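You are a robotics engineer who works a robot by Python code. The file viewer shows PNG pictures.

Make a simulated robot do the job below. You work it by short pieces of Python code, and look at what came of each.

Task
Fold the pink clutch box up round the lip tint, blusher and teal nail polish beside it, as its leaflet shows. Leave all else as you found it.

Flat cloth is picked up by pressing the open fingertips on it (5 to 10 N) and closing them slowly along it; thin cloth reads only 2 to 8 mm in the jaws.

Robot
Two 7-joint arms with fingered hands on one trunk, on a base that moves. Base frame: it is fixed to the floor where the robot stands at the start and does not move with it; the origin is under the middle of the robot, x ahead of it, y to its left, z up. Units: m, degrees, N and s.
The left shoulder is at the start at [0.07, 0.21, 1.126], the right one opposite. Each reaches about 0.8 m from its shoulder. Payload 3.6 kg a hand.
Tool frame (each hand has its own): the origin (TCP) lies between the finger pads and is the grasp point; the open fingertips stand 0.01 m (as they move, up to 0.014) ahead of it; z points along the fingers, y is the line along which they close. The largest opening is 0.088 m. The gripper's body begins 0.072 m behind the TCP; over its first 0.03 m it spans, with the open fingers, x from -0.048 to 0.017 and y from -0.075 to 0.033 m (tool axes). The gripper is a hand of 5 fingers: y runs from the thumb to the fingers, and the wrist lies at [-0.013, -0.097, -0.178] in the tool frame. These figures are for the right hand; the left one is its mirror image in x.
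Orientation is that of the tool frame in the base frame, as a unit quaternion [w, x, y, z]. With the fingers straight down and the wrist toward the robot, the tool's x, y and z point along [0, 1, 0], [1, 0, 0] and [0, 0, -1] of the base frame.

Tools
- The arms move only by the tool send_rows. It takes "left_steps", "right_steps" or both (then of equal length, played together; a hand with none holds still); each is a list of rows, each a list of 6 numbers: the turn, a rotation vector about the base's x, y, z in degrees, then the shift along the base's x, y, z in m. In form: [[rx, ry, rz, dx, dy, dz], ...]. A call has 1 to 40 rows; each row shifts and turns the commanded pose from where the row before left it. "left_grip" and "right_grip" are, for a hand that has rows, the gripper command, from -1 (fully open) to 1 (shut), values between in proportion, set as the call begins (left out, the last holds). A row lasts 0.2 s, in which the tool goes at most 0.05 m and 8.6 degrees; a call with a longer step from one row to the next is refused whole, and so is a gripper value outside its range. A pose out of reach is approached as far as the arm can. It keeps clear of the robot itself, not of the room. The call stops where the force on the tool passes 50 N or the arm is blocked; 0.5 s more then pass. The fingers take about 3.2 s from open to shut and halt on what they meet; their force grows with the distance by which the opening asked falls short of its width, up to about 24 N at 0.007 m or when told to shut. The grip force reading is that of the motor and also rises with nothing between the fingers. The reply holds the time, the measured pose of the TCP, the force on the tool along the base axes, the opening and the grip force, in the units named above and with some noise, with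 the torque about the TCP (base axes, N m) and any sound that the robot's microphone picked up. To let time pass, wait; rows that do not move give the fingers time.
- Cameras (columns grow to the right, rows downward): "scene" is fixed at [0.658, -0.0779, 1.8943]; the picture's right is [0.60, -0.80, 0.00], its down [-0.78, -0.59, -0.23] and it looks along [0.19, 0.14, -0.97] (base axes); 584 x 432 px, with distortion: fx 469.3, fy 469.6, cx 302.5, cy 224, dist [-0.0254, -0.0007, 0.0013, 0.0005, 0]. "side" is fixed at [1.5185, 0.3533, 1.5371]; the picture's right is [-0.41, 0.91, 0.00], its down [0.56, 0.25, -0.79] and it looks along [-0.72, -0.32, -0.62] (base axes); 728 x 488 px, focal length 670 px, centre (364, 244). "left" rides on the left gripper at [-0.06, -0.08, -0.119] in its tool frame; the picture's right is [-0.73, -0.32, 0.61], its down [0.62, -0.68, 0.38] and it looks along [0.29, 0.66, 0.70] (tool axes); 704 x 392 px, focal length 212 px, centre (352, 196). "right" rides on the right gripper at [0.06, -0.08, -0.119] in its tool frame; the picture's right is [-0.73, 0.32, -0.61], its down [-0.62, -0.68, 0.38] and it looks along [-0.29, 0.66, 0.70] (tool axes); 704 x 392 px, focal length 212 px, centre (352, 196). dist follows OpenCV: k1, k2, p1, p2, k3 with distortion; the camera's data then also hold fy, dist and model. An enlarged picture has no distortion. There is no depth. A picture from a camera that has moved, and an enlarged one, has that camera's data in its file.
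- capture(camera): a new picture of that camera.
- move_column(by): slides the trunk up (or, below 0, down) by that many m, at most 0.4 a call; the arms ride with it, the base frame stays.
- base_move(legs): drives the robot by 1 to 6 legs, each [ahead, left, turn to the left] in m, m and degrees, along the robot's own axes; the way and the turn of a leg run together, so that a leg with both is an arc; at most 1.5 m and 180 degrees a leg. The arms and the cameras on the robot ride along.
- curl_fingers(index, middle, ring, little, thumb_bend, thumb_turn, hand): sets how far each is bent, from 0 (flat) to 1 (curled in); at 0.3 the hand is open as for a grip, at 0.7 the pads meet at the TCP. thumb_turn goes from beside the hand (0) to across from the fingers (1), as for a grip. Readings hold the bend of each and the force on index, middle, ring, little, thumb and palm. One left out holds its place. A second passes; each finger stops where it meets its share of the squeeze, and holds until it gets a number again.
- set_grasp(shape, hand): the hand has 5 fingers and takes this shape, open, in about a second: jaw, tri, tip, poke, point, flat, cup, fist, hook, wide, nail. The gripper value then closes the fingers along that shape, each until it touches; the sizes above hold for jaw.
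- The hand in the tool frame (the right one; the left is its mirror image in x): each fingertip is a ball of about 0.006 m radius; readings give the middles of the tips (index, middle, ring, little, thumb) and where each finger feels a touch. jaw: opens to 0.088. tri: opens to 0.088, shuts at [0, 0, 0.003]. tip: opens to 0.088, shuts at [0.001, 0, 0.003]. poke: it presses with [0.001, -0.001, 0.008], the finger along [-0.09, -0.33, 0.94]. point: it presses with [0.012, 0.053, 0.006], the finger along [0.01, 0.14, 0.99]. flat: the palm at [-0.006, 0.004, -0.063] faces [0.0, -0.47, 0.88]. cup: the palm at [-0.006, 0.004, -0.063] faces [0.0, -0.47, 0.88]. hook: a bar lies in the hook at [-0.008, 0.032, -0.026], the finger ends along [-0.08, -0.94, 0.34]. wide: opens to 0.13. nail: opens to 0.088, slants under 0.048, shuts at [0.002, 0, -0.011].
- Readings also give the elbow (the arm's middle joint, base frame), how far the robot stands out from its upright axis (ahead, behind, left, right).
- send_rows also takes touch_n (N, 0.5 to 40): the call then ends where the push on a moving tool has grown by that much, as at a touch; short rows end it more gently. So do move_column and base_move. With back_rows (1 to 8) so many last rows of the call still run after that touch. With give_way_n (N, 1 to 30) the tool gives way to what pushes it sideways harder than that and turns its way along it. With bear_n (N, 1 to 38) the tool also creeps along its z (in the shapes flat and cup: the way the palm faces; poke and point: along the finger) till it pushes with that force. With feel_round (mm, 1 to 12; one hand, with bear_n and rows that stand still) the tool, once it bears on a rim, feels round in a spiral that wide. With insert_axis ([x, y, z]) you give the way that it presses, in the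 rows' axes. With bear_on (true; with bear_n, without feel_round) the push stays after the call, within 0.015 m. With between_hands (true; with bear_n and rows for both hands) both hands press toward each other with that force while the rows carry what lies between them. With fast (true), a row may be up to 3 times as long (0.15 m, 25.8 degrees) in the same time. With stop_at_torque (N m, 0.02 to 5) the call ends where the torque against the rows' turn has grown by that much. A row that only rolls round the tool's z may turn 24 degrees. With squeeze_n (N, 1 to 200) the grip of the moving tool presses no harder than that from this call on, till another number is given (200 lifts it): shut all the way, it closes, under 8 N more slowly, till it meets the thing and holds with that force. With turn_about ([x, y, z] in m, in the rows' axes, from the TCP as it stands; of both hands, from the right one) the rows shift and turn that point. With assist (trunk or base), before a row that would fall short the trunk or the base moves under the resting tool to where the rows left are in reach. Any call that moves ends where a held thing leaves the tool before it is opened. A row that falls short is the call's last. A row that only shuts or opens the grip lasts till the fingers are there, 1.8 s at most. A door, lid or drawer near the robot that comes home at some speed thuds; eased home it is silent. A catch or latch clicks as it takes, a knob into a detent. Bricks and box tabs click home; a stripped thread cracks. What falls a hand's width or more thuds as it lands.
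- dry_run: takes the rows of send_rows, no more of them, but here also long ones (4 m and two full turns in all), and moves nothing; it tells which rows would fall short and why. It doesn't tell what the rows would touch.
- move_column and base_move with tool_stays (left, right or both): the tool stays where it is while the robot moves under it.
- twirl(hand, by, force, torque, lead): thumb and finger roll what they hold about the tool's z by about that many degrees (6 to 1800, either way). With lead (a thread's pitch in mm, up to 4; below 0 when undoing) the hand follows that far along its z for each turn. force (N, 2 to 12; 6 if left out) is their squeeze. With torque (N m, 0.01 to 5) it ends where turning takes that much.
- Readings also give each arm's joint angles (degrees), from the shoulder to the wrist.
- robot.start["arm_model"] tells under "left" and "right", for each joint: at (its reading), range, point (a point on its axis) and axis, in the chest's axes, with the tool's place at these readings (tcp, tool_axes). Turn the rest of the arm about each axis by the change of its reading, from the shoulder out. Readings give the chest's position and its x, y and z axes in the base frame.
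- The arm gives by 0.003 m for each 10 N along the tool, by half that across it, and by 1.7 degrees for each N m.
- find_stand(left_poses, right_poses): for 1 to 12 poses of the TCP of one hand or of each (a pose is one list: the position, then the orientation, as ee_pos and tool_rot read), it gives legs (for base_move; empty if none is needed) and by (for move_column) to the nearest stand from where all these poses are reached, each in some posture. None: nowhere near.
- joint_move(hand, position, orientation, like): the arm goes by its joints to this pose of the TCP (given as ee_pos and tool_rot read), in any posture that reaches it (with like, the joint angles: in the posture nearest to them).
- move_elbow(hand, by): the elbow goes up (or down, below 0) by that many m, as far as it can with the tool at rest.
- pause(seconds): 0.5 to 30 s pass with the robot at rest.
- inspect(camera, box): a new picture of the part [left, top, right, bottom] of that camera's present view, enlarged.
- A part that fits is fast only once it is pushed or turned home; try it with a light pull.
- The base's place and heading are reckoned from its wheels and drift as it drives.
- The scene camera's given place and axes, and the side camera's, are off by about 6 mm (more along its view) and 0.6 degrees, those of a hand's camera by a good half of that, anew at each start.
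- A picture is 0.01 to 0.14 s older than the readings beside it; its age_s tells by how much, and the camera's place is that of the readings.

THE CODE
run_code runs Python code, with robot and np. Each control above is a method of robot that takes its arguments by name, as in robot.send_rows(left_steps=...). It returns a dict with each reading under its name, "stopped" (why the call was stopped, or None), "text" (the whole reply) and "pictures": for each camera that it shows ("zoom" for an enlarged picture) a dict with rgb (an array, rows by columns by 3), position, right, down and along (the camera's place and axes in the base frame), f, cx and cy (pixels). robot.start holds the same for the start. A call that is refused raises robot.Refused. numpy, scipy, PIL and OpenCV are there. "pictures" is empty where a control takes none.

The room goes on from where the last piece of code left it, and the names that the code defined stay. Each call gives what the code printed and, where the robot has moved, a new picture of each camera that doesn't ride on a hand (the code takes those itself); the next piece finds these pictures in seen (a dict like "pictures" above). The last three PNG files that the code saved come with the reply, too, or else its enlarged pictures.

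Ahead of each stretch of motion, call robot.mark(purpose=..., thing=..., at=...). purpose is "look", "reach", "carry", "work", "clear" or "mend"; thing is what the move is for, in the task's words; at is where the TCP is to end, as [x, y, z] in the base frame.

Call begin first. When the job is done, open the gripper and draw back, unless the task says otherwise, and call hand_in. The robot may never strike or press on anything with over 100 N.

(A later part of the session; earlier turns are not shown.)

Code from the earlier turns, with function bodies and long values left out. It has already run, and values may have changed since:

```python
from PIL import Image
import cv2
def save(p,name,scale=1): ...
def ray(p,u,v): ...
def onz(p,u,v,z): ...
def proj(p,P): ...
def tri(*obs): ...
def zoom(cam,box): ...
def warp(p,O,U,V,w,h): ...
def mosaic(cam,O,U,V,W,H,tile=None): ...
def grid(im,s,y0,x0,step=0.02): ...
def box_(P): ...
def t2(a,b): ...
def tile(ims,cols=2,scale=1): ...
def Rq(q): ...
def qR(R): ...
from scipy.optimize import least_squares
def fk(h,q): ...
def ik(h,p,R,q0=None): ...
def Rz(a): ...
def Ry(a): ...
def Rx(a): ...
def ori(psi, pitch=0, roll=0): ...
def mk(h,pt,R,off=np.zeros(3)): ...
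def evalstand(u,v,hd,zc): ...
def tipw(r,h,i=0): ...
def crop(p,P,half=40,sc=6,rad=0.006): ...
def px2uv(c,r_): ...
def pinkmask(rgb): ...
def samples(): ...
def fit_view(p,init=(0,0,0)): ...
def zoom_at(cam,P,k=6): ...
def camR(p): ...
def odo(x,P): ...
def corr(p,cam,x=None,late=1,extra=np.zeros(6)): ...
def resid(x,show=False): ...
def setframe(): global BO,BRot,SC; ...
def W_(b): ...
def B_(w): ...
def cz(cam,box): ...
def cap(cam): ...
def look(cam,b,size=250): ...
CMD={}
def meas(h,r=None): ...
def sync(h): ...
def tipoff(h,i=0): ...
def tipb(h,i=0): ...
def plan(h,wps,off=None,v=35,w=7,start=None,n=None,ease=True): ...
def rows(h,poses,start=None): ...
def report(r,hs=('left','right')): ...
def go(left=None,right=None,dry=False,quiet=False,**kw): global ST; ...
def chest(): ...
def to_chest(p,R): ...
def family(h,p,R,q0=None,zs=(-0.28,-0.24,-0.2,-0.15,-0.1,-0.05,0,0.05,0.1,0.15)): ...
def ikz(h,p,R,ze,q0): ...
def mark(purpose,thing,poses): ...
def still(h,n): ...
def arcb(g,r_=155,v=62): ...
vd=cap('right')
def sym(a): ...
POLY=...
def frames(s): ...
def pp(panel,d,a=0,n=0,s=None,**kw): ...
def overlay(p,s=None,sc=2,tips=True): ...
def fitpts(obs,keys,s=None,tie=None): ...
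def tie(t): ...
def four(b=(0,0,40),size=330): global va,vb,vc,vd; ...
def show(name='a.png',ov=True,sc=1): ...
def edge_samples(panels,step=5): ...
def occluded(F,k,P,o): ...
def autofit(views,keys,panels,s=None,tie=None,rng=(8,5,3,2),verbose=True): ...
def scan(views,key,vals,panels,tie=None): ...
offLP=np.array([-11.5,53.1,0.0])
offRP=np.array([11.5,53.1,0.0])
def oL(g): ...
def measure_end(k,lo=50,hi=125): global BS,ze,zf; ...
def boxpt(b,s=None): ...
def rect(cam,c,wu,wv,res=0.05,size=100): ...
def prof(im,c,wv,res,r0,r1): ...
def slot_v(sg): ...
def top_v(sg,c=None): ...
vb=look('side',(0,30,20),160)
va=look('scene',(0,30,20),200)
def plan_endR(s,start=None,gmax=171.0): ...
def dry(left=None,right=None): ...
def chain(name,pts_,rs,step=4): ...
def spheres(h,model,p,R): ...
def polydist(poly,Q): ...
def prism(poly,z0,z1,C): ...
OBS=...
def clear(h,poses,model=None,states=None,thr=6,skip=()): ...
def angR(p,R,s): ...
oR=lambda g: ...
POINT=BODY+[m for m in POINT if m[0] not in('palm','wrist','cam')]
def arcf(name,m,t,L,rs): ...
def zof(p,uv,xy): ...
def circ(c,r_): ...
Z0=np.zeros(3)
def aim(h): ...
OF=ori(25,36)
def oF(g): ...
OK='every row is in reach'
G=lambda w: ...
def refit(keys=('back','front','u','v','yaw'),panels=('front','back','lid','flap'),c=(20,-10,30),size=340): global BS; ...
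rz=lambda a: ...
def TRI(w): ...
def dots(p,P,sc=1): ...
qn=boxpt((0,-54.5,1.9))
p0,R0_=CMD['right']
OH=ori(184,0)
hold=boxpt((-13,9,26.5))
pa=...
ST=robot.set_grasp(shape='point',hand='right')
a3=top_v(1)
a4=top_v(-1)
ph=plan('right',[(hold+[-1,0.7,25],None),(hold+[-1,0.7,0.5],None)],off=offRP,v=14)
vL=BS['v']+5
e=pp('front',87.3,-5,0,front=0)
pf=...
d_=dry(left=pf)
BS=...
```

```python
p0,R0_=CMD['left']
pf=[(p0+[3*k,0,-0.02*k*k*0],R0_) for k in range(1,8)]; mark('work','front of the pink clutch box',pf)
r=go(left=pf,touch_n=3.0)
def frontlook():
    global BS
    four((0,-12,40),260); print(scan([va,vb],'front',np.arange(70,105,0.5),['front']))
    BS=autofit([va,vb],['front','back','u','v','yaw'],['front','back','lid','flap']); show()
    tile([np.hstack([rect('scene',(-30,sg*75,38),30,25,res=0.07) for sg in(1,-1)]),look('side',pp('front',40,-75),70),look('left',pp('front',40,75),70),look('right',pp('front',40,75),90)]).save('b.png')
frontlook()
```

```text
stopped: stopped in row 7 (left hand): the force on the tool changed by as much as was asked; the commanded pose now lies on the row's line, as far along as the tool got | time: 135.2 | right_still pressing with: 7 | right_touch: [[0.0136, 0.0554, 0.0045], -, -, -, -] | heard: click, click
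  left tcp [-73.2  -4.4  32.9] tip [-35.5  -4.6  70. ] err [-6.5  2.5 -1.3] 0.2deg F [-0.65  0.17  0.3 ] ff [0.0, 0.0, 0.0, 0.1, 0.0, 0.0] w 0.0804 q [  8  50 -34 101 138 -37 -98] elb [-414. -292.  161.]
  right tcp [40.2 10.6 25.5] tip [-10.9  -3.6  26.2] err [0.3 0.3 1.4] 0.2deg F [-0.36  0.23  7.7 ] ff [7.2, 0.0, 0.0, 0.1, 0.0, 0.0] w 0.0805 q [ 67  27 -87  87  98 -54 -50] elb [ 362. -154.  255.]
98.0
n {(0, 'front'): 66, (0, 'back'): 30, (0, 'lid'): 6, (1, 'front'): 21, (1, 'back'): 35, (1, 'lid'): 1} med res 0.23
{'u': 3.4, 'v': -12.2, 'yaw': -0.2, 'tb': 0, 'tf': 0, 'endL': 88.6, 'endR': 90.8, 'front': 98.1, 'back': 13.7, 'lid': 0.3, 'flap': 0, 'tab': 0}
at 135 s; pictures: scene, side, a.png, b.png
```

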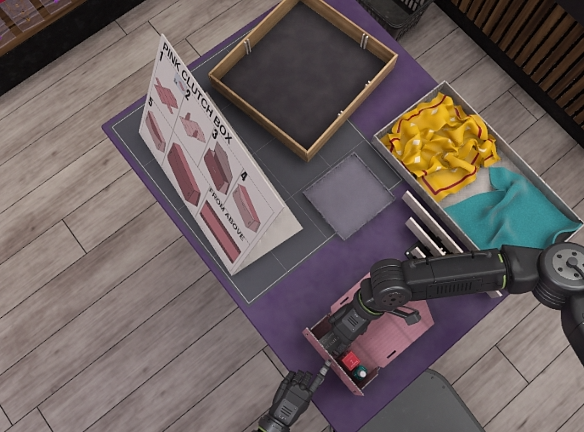

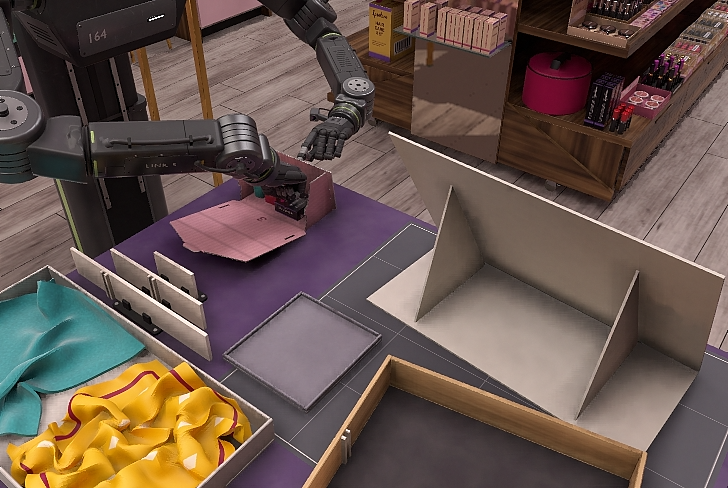

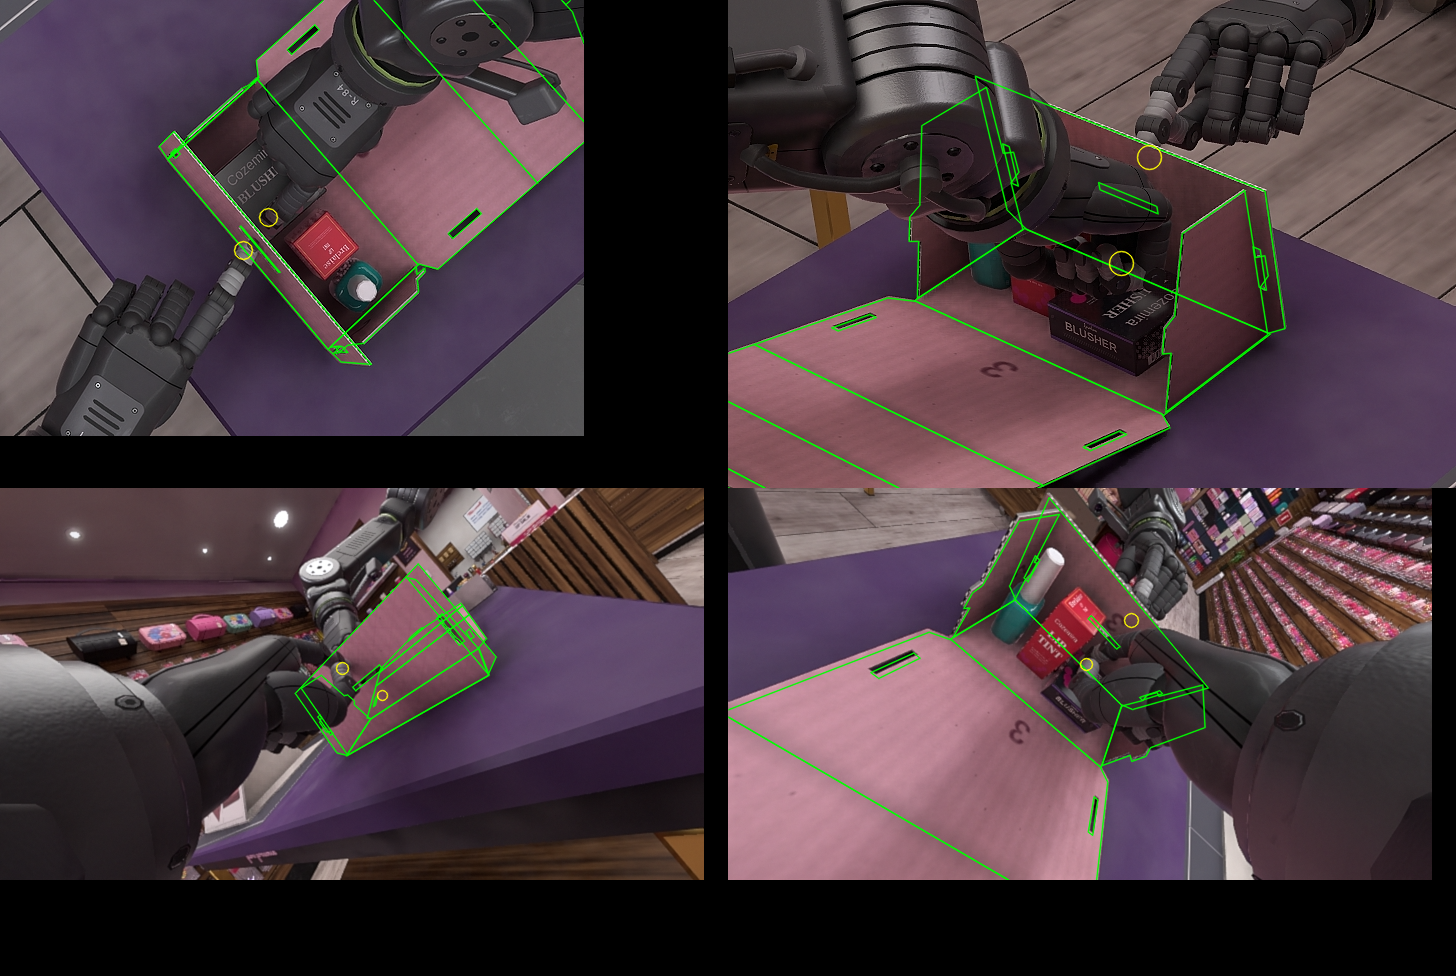

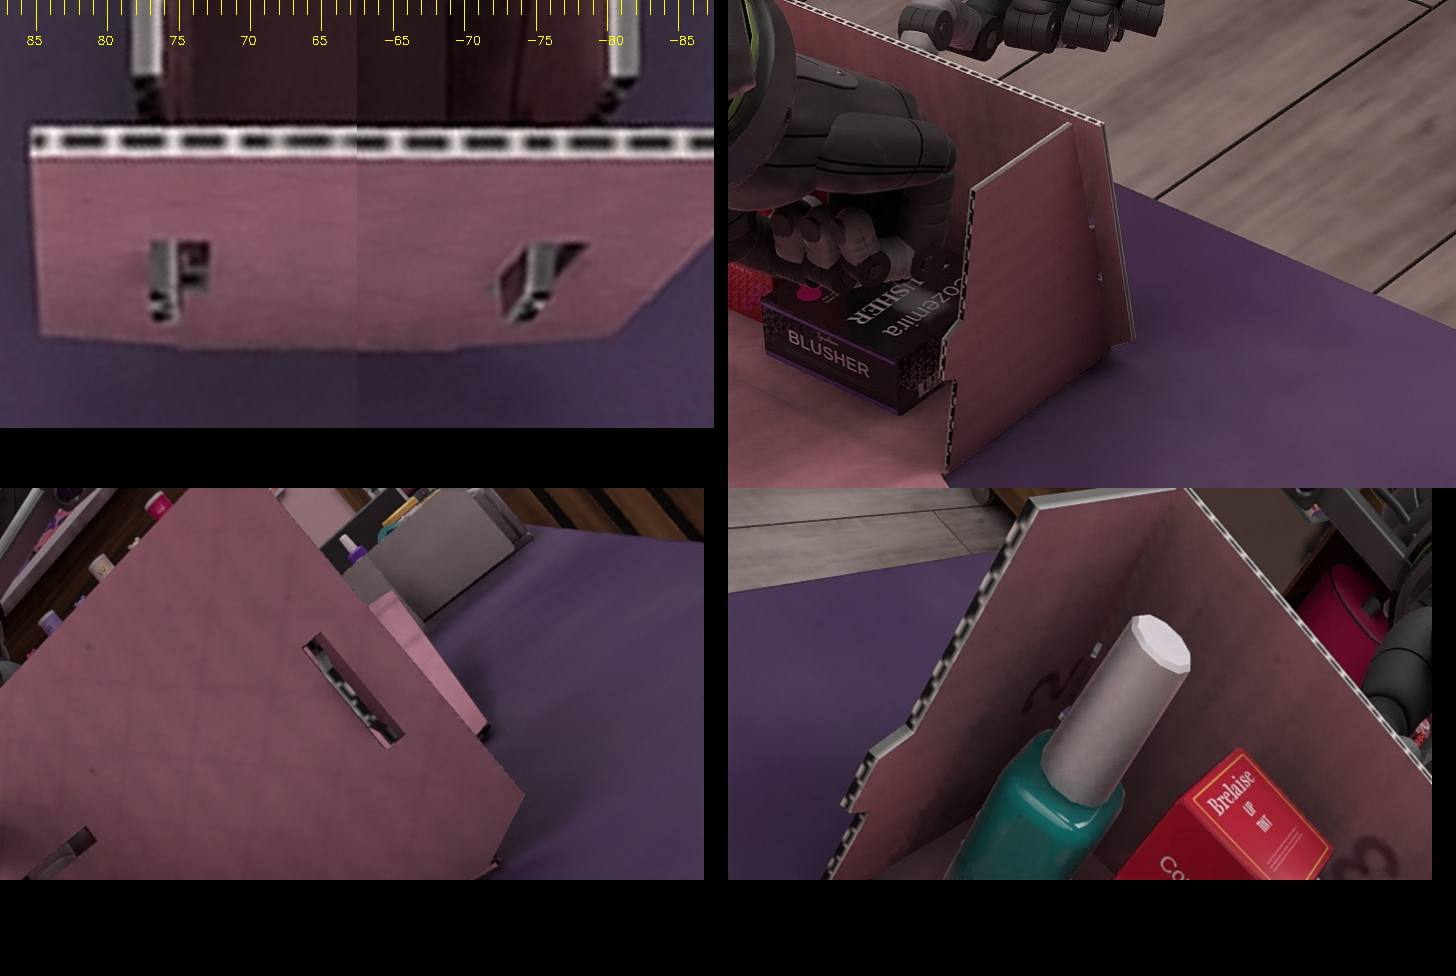

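```python
sync('left'); 
def handov(p,h,model=None,sc=2,names=('index','tip','thumb','middle','little')):
    im=cv2.resize(p['rgb'],None,fx=sc,fy=sc,interpolation=cv2.INTER_CUBIC); im=np.clip((im/255.)**0.7*255,0,255).astype(np.uint8); N,C,r_=spheres(h,model or POINT,*meas(h))
    for nme,col in zip(names,[(0,255,0),(0,255,0),(255,255,0),(0,255,255),(0,128,255)]):
        m=np.zeros(im.shape[:2],np.uint8)
        for c,rr in zip(C[N==nme],r_[N==nme]):
            P=W_(c); z=(P-p['position'])@p['along']; cv2.circle(m,tuple((proj(p,P)*sc).astype(int).tolist()),int(p['f']*rr/1000/z*sc),1,-1)
        cv2.drawContours(im,cv2.findContours(m,cv2.RETR_EXTERNAL,cv2.CHAIN_APPROX_NONE)[0],-1,col,1)
    return im
c=tipb('left')+[-40,0,5]
tile([handov(look('scene',c,130),'left'),handov(look('side',c,120),'left'),handov(look('left',c+[20,0,0],110),'left'),handov(look('right',c+[20,0,10],110),'left')],2,0.6).save('a.png')
```

```text
at 135 s; pictures: a.png
```

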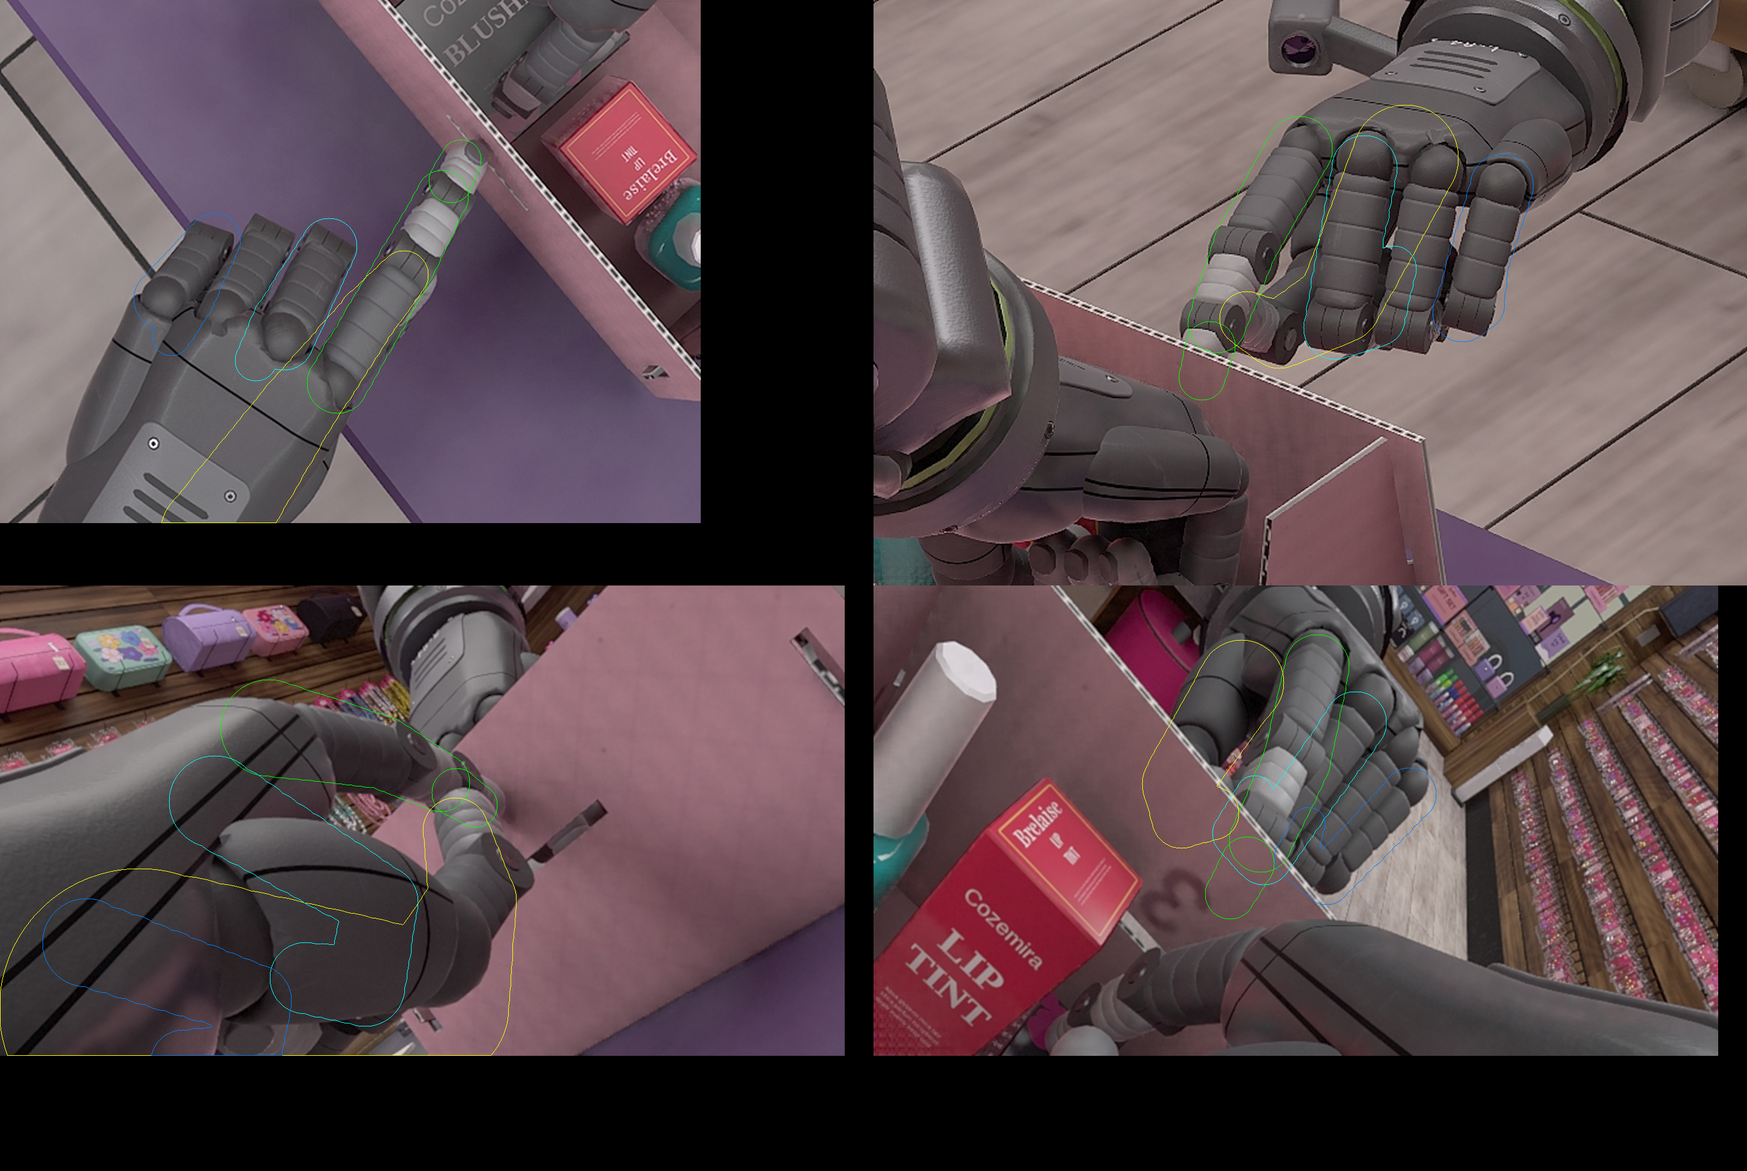

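```python
def dist(h,pose,name,panel,s=None,model=None):
    N,C,r_=spheres(h,model or POINT,*pose); o,Rk=frames(s or BS)[panel]; m=np.isin(N,name); return (prism(POLY[panel],-.95,.95,(C[m]-o)@Rk)-r_[m]).min()
def handgap(pl,pr):
    n=max(len(pl),len(pr)); out=[]
    for i in range(n):
        _,A,ra=spheres('left',POINT,*pl[min(i,len(pl)-1)]); _,B2,rb=spheres('right',POINT,*pr[min(i,len(pr)-1)])
        out.append((np.linalg.norm(A[:,None]-B2[None],axis=2)-ra[:,None]-rb[None]).min())
    return round(min(out),1),int(np.argmin(out))
OV=ori(15,52)
f=lambda x:[dist('left',(np.array([x[0],-10,x[1]])-OV@offLP,OV),['thumb'],'front')-1.0,dist('left',(np.array([x[0],-10,x[1]])-OV@offLP,OV),['index','tip'],'front')]
x=least_squares(f,[-4,86]).x; tV=np.array([x[0],-10,x[1]]); print(tV,f(x),pp('front',87.3))
tl0=tipb('left'); tr0=tipb('right'); sync('right')
def oB(g): return Rz(np.interp(g,[0,40,100],[0,0,35]))@Rx(38)@ori(125,0)
pr=[(CMD['right'][0]+[0,0,z],CMD['right'][1]) for z in(5,14)]
pr+=plan('right',[(tr0+[22,0,42],None),((95,-35,78),Rx(8)@ori(160,0)),((155,-102,66),Rx(24)@ori(135,0)),((170,-116,42),Rx(34)@ori(127,0)),((171,-113,21),oB(0))],off=offRP,start=pr[-1],v=25)
pl=plan('left',[(tl0+[-5,0,8],None),(tl0+[-2,-2,30],OV),(tV+[-6,0,17],None),(tV+[0,0,3],None)],off=offLP,n=len(pr))
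print(len(pr),dry(pl,pr),handgap(pl,pr)); print(clear('left',pl,thr=6)); print(clear('right',pr,thr=8))
GD=[(13.7,134,-79,-13),(22,122,-76,-11),(32,104,-72,-9),(44,86,-66,-8),(57,76,-56,-7.5),(70,73,-44,-7),(85,72,-30,-6.8)]
pb=plan('right',[(pp('back',d,a,n,back=g),oB(g)) for g,d,a,n in GD],off=offRP,start=pr[-1],v=14)
def solve_ang(h,pose,key,panels,lo,hi,s=None):
    s=s or BS
    for g in np.arange(hi,lo,-1.0):
        if min(dist(h,pose,['index','tip'],k,dict(s,**{key:g})) for k in panels)<0: return g+1
    return lo
gs=[solve_ang('right',q,'back',['back','lid','flap'],13.7,100) for q in pb]; print(gs)
print(dry(right=pr+pb+[(pb[-1][0]+[-21,0,0],pb[-1][1])])); print(clear('right',pb,states=[dict(BS,back=g) for g in gs],thr=8))
```

```text
[ -0.8224 -10.      83.6572] [np.float64(-2.7267077484793845e-13), np.float64(2.3725021947029745e-11)] [-22.2342 -12.1564  87.3685]
16 right hand would fall short: row 13 (row 13: joint 4 at its end (1 is at the shoulder); short by 0.009 m and 3.0 degrees; another posture of the arm reaches the last pose; with assist the robot looks for a place from which the row (np.float64(19.7), 0)
{('tip', 'front'): (6.0, 0), ('thumb', 'front'): (1.4, 15), ('index', 'front'): (2.9, 15)}
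{('tip', 'blu'): (5.2, 0), ('thumb', 'lip'): (6.7, 0), ('index', 'lip'): (7.0, 0), ('index', 'front'): (7.9, 1), ('thumb', 'table'): (6.9, 15)}
[13.7, np.float64(16.0), np.float64(21.0), np.float64(28.0), np.float64(34.0), np.float64(40.0), np.float64(47.0), np.float64(54.0), np.float64(61.0), np.float64(66.0), np.float64(74.0), np.float64(81.0), np.float64(85.0)]
right hand would fall short: row 13 (row 13: joint 4 at its end (1 is at the shoulder); short by 0.009 m and 3.0 degrees; another posture of the arm reaches the last pose; with assist the robot looks for a place from which the row
{('tip', 'lid'): (5.8, 1), ('index', 'lid'): (0.1, 5), ('tip', 'flap'): (5.9, 1), ('index', 'flap'): (1.2, 1), ('thumb', 'table'): (4.8, 1), ('index', 'back'): (0.2, 9), ('tip', 'back'): (-0.0, 11)}
at 135 s; pictures: scene, side
```

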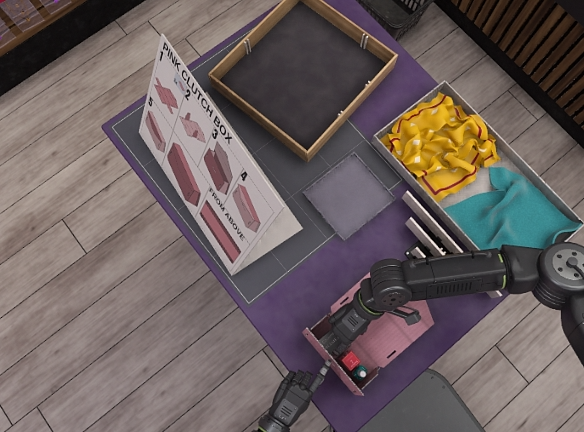

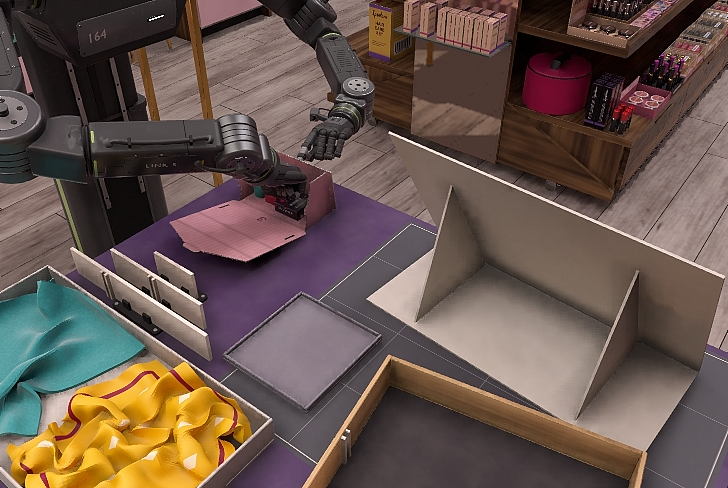

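```python
def oB(g): return Rz(np.interp(g,[0,40,100],[0,0,32]))@Rx(38)@ori(130,0)
pr=[(CMD['right'][0]+[0,0,z],CMD['right'][1]) for z in(5,14)]
pr+=plan('right',[(tr0+[25,0,32],None),((90,-30,58),Rx(8)@ori(166,0)),((140,-95,50),Rx(27)@ori(148,0)),((160,-115,38),Rx(36)@ori(138,0)),((170,-112,21),oB(0))],off=offRP,start=pr[-1],v=25)
pl=plan('left',[(tl0+[-5,0,8],None),(tl0+[-2,-2,30],OV),(tV+[-7,0,17],None),(tV+[-1.5,0,4],None)],off=offLP,n=len(pr))
pb=plan('right',[(pp('back',d,a,n,back=g),oB(g)) for g,d,a,n in GD],off=offRP,start=pr[-1],v=14)
gs=[solve_ang('right',q,'back',['back','lid','flap'],13.7,100) for q in pb]
d_=dry(pl,pr); d2=dry(right=pr+pb+[(pb[-1][0]+[-21,0,0],pb[-1][1])]); cl=clear('right',pr,thr=8); print(d_,d2,handgap(pl,pr),cl,clear('right',pb,states=[dict(BS,back=g) for g in gs],thr=8))
if d_==OK and d2==OK and min(v[0] for v in cl.values())>3:
    mark('reach','back of the pink clutch box',pr); go(left=pl,right=pr)
    four((40,-30,40),300); BS=autofit([va,vb],['front','back','u','v','yaw'],['front','back','lid','flap']); show()
    c=tipb('left')+[-20,0,0]; tile([look('scene',c,90),look('side',c,90),look('left',c,90),look('right',c,110)]).save('b.png')
```

```text
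every row is in reach every row is in reach (np.float64(19.8), 0) {('tip', 'blu'): (5.2, 0), ('thumb', 'lip'): (6.7, 0), ('index', 'lip'): (7.0, 0), ('index', 'front'): (7.9, 1)} {('tip', 'lid'): (5.3, 0), ('index', 'lid'): (0.1, 9), ('tip', 'flap'): (5.5, 0), ('index', 'flap'): (1.0, 1), ('thumb', 'table'): (7.4, 1), ('index', 'back'): (-0.0, 9), ('tip', 'back'): (-0.0, 11)}
stopped: None | time: 139.6
  left tcp [-37.3  -9.9  47. ] tip [ -3.2 -11.8  89.4] err [-0.5 -2.5  1.2] 0.2deg F [ 0.04 -0.2  -0.3 ] ff [0.0, 0.0, 0.1, 0.1, 0.0, 0.0] w 0.0 q [   8   44  -34  101  139  -38 -101] elb [-392. -289.  141.]
  right tcp [ 213.  -138.1   -4. ] tip [ 169.8 -112.2   15.6] err [ 0.   0.1 -4.5] 1.0deg F [-0.17 -0.14 -0.6 ] ff [0.0, 0.0, 0.1, 0.0, 0.0, 0.0] w 0.0 q [ -1  72 -64 133 -61 -38  78] elb [ 505. -425.  244.]
n {(0, 'front'): 32, (0, 'back'): 36, (0, 'lid'): 13, (0, 'flap'): 16, (1, 'front'): 22, (1, 'back'): 36, (1, 'lid'): 18, (1, 'flap'): 32} med res 0.03
{'u': 3.1, 'v': -12.2, 'yaw': -0.2, 'tb': 0, 'tf': 0, 'endL': 88.6, 'endR': 90.8, 'front': 98.0, 'back': 13.6, 'lid': 0.3, 'flap': 0, 'tab': 0}
at 140 s; pictures: scene, side, a.png, b.png
```

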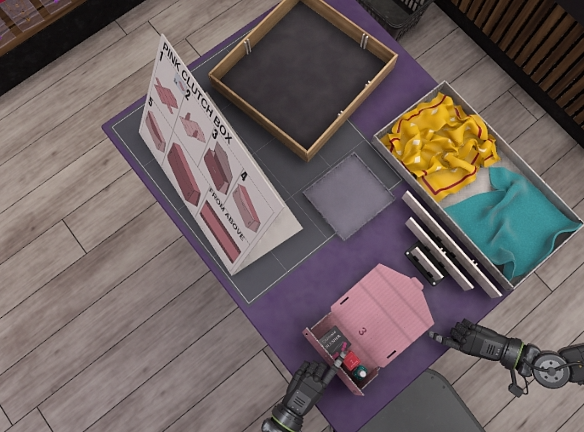

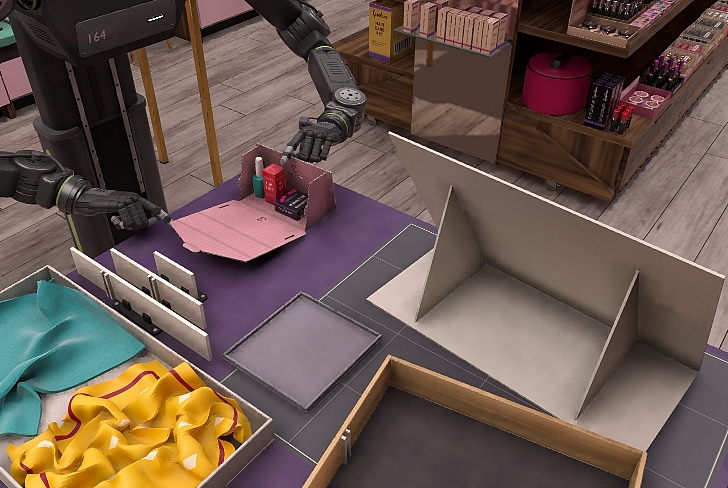

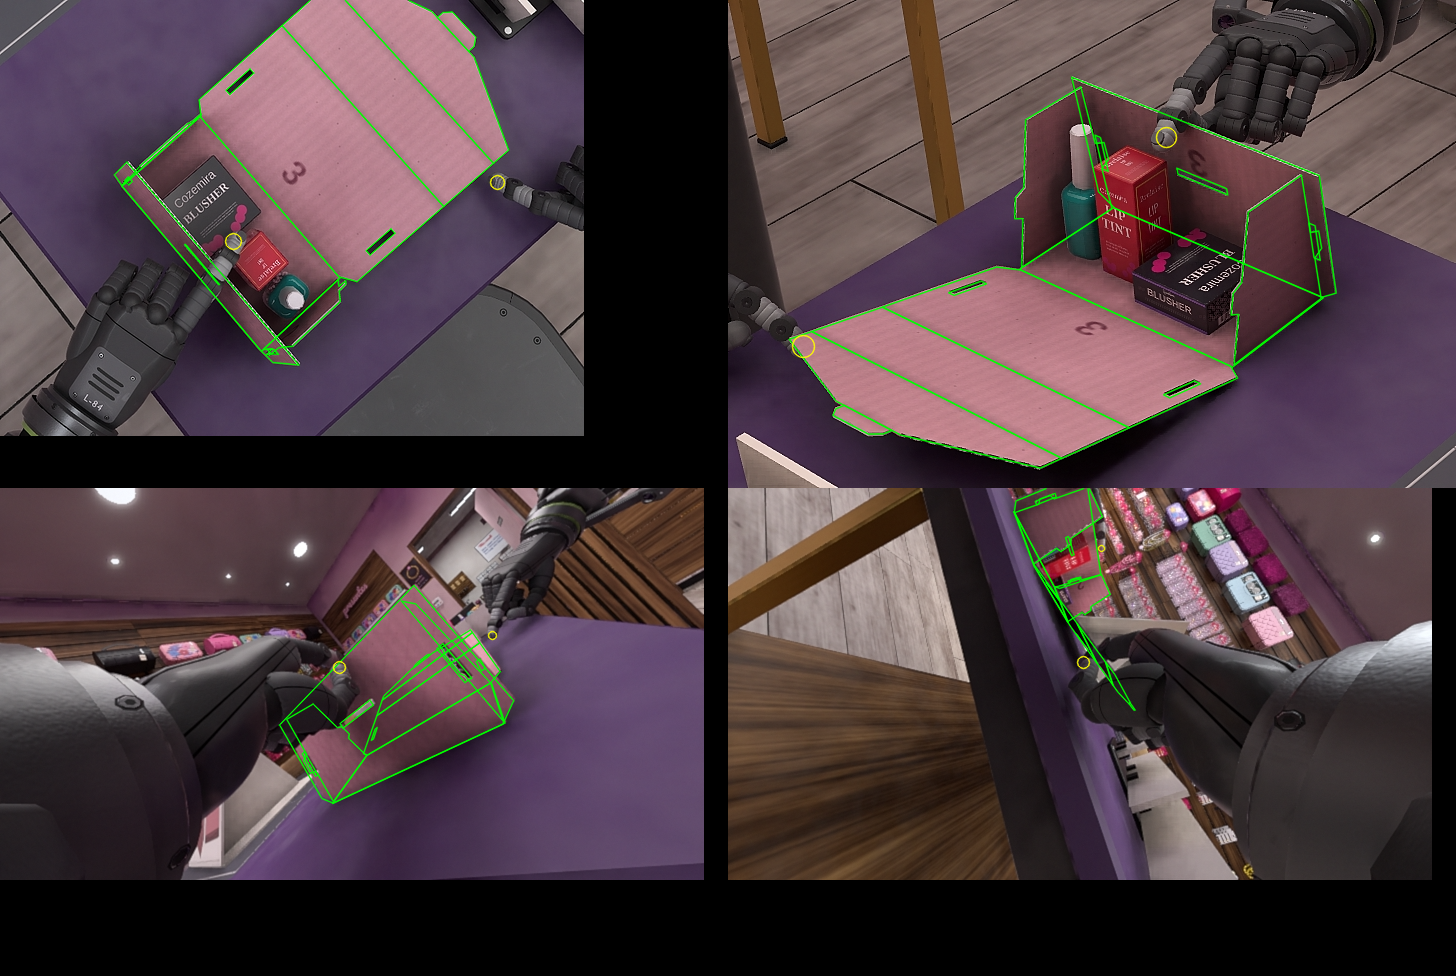

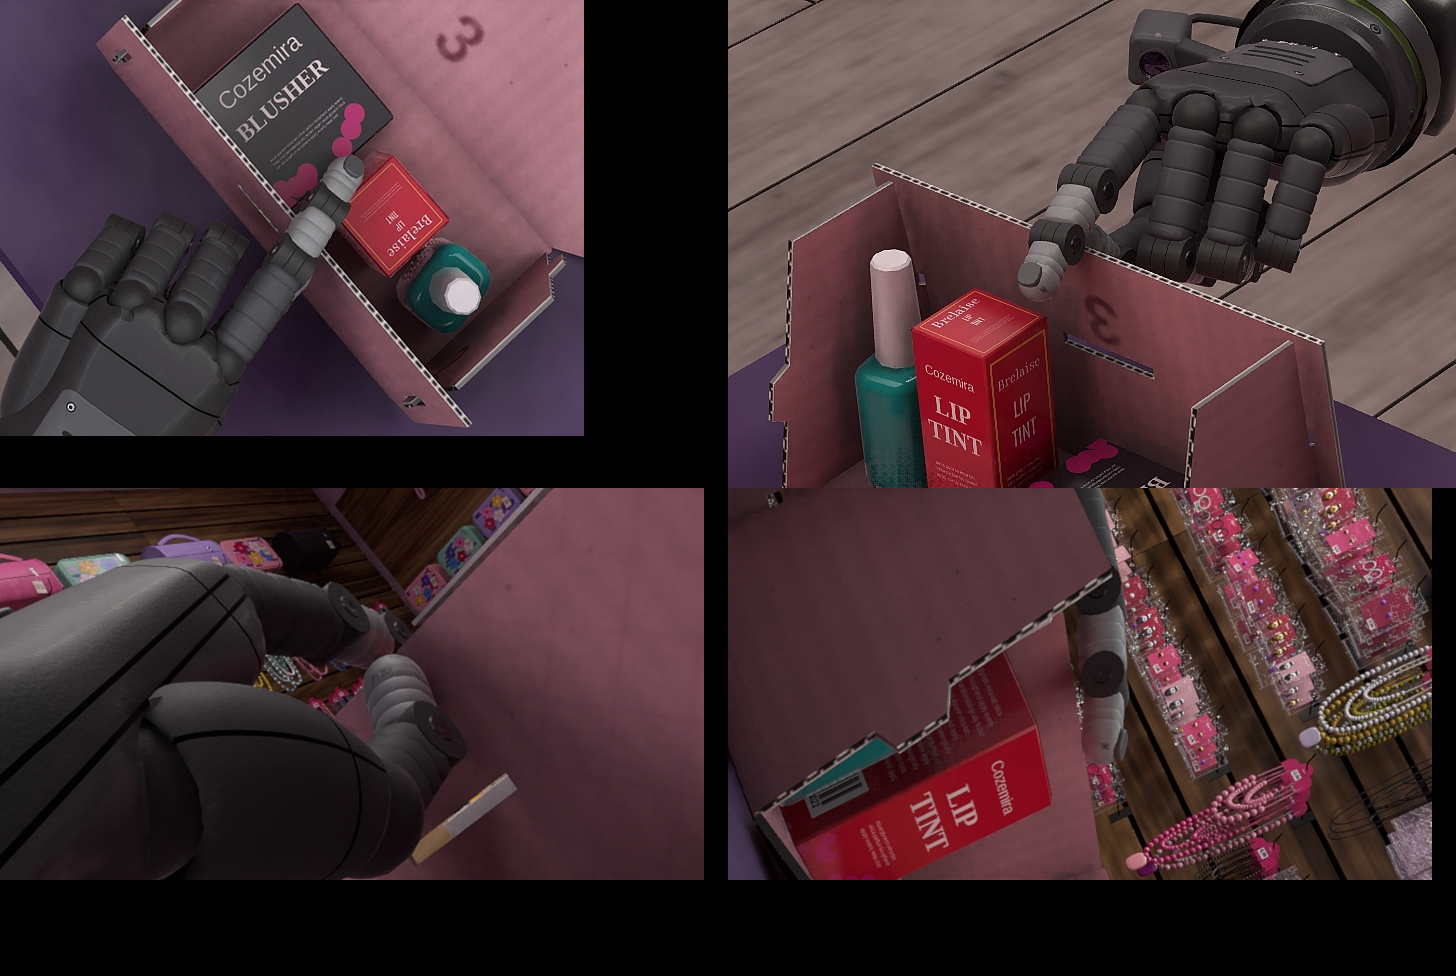

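```python
p0,R0_=CMD['left']; pl=[(p0+[min(k,3)*0.8,0,-2*k],R0_) for k in range(1,7)]
mark('work','front of the pink clutch box',pl); go(left=pl,touch_n=2.0)
try:
    go(left=still('left',4),bear_n=4,bear_on=True,insert_axis=[0,0,-1])
except robot.Refused as e_:
    print('refused',e_)
four((40,-30,40),300); BS=autofit([va,vb],['front','back','u','v','yaw'],['front','back','lid','flap'])
c=tipb('left')+[-20,0,0]; tile([look('scene',c,90),look('side',c,90),look('left',c,90),look('right',c,110)]).save('b.png')
```

```text
stopped: stopped in row 5 (left hand): the force on the tool changed by as much as was asked; the commanded pose now lies on the row's line, as far along as the tool got | time: 141.1 | left_touch: [-, -, -, -, [-0.02, 0.0309, -0.0181]]
  left tcp [-34.3 -10.3  42.2] tip [  0.  -14.1  83. ] err [ 0.2 -3.   8.4] 0.3deg F [-0.38  0.33  0.3 ] ff [0.0, 0.1, 0.1, 0.0, 0.6, 0.1] w 0.0805 q [   8   43  -34  100  139  -39 -101] elb [-391. -288.  137.]
  right tcp [ 212.9 -138.    -4.1] tip [ 169.8 -112.1   15.4] err [-0.   0.2 -4.6] 1.0deg F [0.19 0.55 0.4 ] ff [0.0, 0.1, 0.0, 0.0, 0.0, 0.0] w 0.0 q [ -1  72 -64 133 -61 -38  78] elb [ 505. -425.  244.]
stopped: None | time: 142.0 | left_still pressing with: 4 | left_touch: [[-0.0111, 0.0441, -0.0197], -, -, -, [-0.0189, 0.031, -0.0171]]
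  left tcp [-33.4  -9.8  40.8] tip [  1.5 -12.7  83.7] err [ 0.9  0.5 -1.4] 0.1deg F [-0.41 -0.14  1.34] ff [2.2, 0.0, 0.0, 0.0, 1.0, 0.0] w 0.0001 q [   8   43  -34   99  139  -39 -102] elb [-387. -289.  134.]
  right tcp [ 212.9 -138.3   -4. ] tip [ 169.7 -112.4   15.5] err [-0.  -0.1 -4.5] 1.0deg F [ 0.15 -0.28 -0.05] ff [0.0, 0.0, 0.0, 0.0, 0.0, 0.0] w 0.0 q [ -1  72 -64 133 -61 -38  78] elb [ 505. -425.  244.]
n {(0, 'front'): 32, (0, 'back'): 36, (0, 'lid'): 12, (0, 'flap'): 16, (1, 'front'): 22, (1, 'back'): 36, (1, 'lid'): 18, (1, 'flap'): 32} med res 0.19
{'u': 4.4, 'v': -12.7, 'yaw': 0.5, 'tb': 0, 'tf': 0, 'endL': 88.6, 'endR': 90.8, 'front': 98.0, 'back': 13.6, 'lid': 0.3, 'flap': 0, 'tab': 0}
at 142 s; pictures: scene, side, b.png
```

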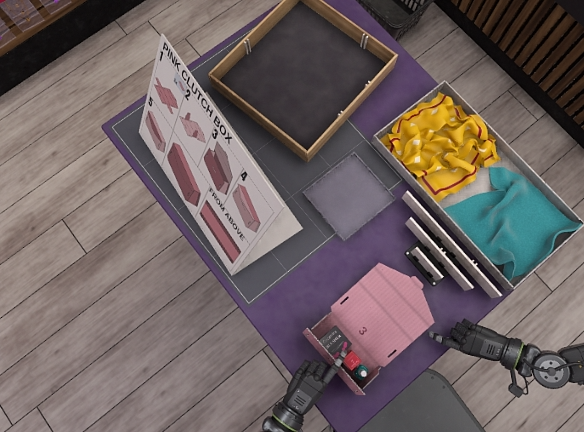

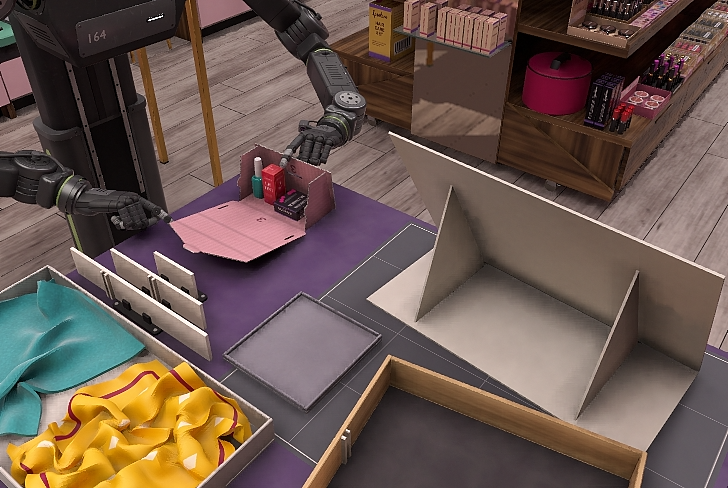

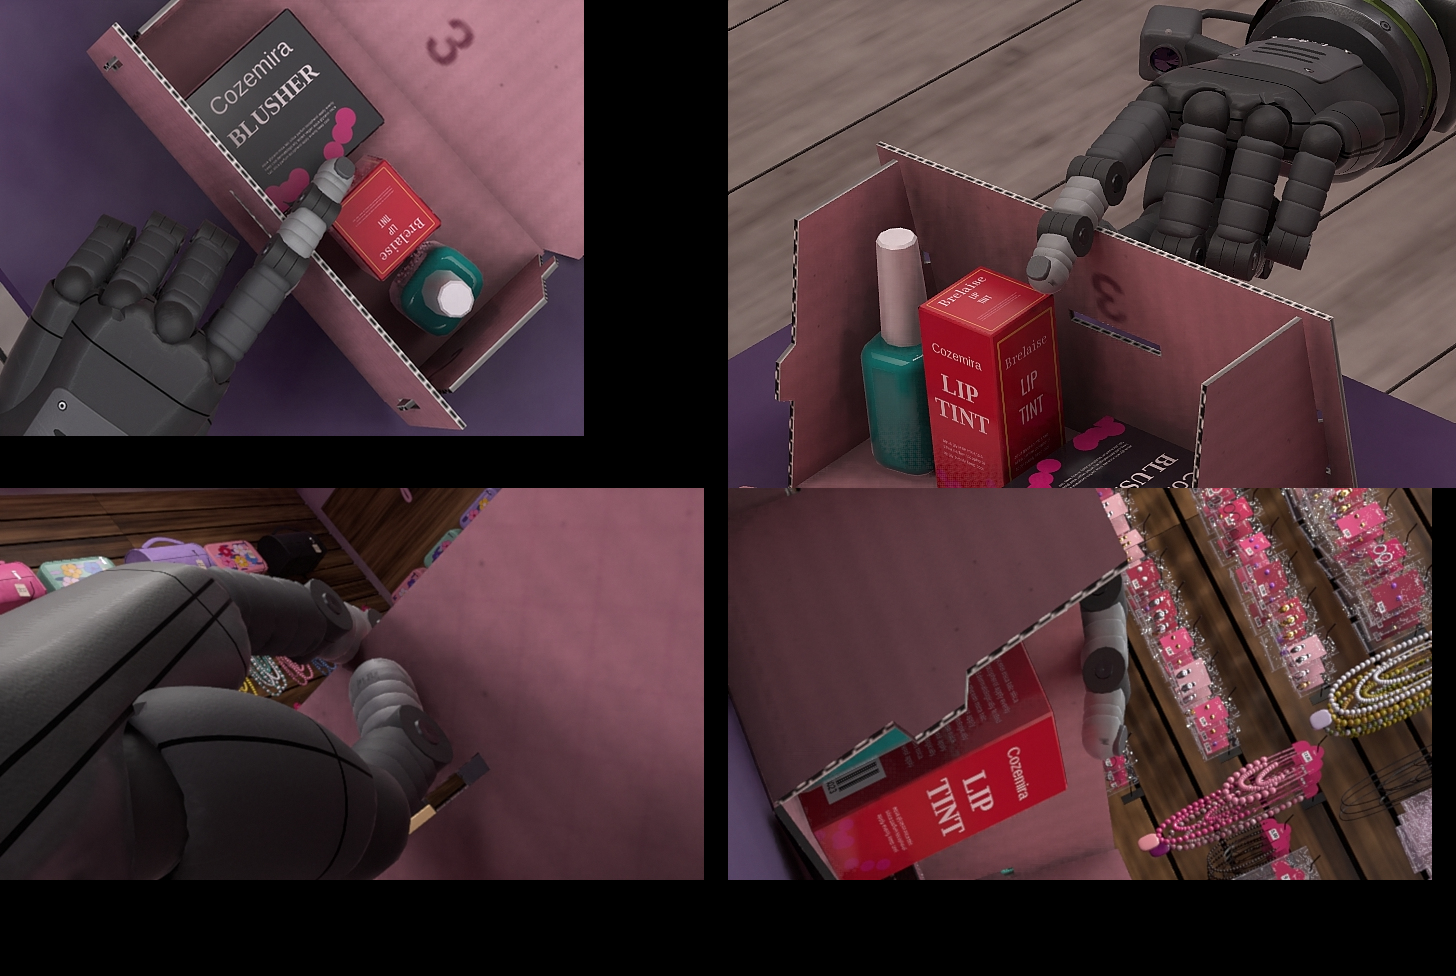

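```python
ST=robot.pause(seconds=0.6); report(ST)
F=BRot.T@np.array(ST['left_mean force'])
sync('right'); p0,R0_=CMD['right']
pb=plan('right',[(pp('back',d,a,n,back=g),oB(g)) for g,d,a,n in GD[:-1]+[(85,72,-24,-6.8)]],off=offRP,v=12)
d_=dry(right=pb); print(d_,F)
def backlook():
    global BS
    four((10,-12,70),300); print(scan([va,vb],'back',np.arange(60,105,0.5),['back','lid','flap']))
    BS=autofit([va,vb],['front','back','lid','u','v','yaw'],['front','back','lid','flap']); show()
    tile([np.hstack([rect('scene',(33,sg*75,38),30,25,res=0.07) for sg in(1,-1)]),look('side',pp('back',40,75),70),look('side',pp('back',40,-75),70),look('right',pp('back',40,-75),90)]).save('b.png')
if d_==OK and F[2]>2.5 and tipb('left')[0]<5:
    mark('work','back of the pink clutch box',pb); go(right=pb+[pb[-1]]); backlook()
```

```text
stopped: None | time: 142.6 | left_still pressing with: 4 | left_touch: [[-0.0113, 0.0445, -0.0201], -, -, -, [-0.0193, 0.0313, -0.0178]]
  left tcp [-33.3  -9.4  40.4] tip [  0.  -12.1  81.7] err [ 0.1  0.4 -0.4] 0.0deg F [-0.8  -0.02  2.97] ff [2.8, 0.0, 0.1, 0.0, 1.3, 0.0] w 0.0804 q [   8   43  -34   99  139  -39 -102] elb [-385. -287.  137.]
  right tcp [ 212.9 -138.2   -4.1] tip [ 169.7 -112.3   15.4] err [-0.1  0.  -4.6] 1.0deg F [0.05 0.18 0.04] ff [0.0, 0.0, 0.0, 0.1, 0.1, 0.0] w 0.0 q [ -1  72 -64 133 -61 -37  78] elb [ 505. -425.  244.]
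every row is in reach [-0.8039 -0.0206  2.97  ]
stopped: None | time: 146.6 | left_still pressing with: 4 | left_touch: [[-0.0117, 0.0443, -0.0198], -, -, -, [-0.0207, 0.0315, -0.0181]] | right_touch: [[0.0156, 0.0575, 0.0047], -, -, -, -]
  left tcp [-33.2  -9.5  40.5] tip [  0.9 -13.1  82. ] err [ 0.1  0.3 -0.3] 0.2deg F [-0.76  1.16  5.4 ] ff [5.9, 0.1, 0.0, 0.0, 2.5, 0.1] w 0.0804 q [   8   43  -34   99  139  -39 -102] elb [-385. -293.  136.]
  right tcp [106.2 -41.1  52.3] tip [ 56.3 -35.4  72.3] err [0.6 1.7 0.7] 0.3deg F [ 1.93 -0.4  -0.1 ] ff [1.0, 0.0, 0.0, 0.0, 0.0, 0.0] w 0.0 q [ 41  58 -80 126  -7 -18  36] elb [ 480. -307.  230.]
84.0
n {(0, 'front'): 32, (0, 'back'): 30, (0, 'lid'): 18, (0, 'flap'): 28, (1, 'front'): 10, (1, 'back'): 25, (1, 'lid'): 11, (1, 'flap'): 25} med res 0.25
{'u': 4.7, 'v': -12.8, 'yaw': 0.7, 'tb': 0, 'tf': 0, 'endL': 88.6, 'endR': 90.8, 'front': 98.0, 'back': 84.3, 'lid': 0.1, 'flap': 0, 'tab': 0}
at 147 s; pictures: scene, side, a.png, b.png
```

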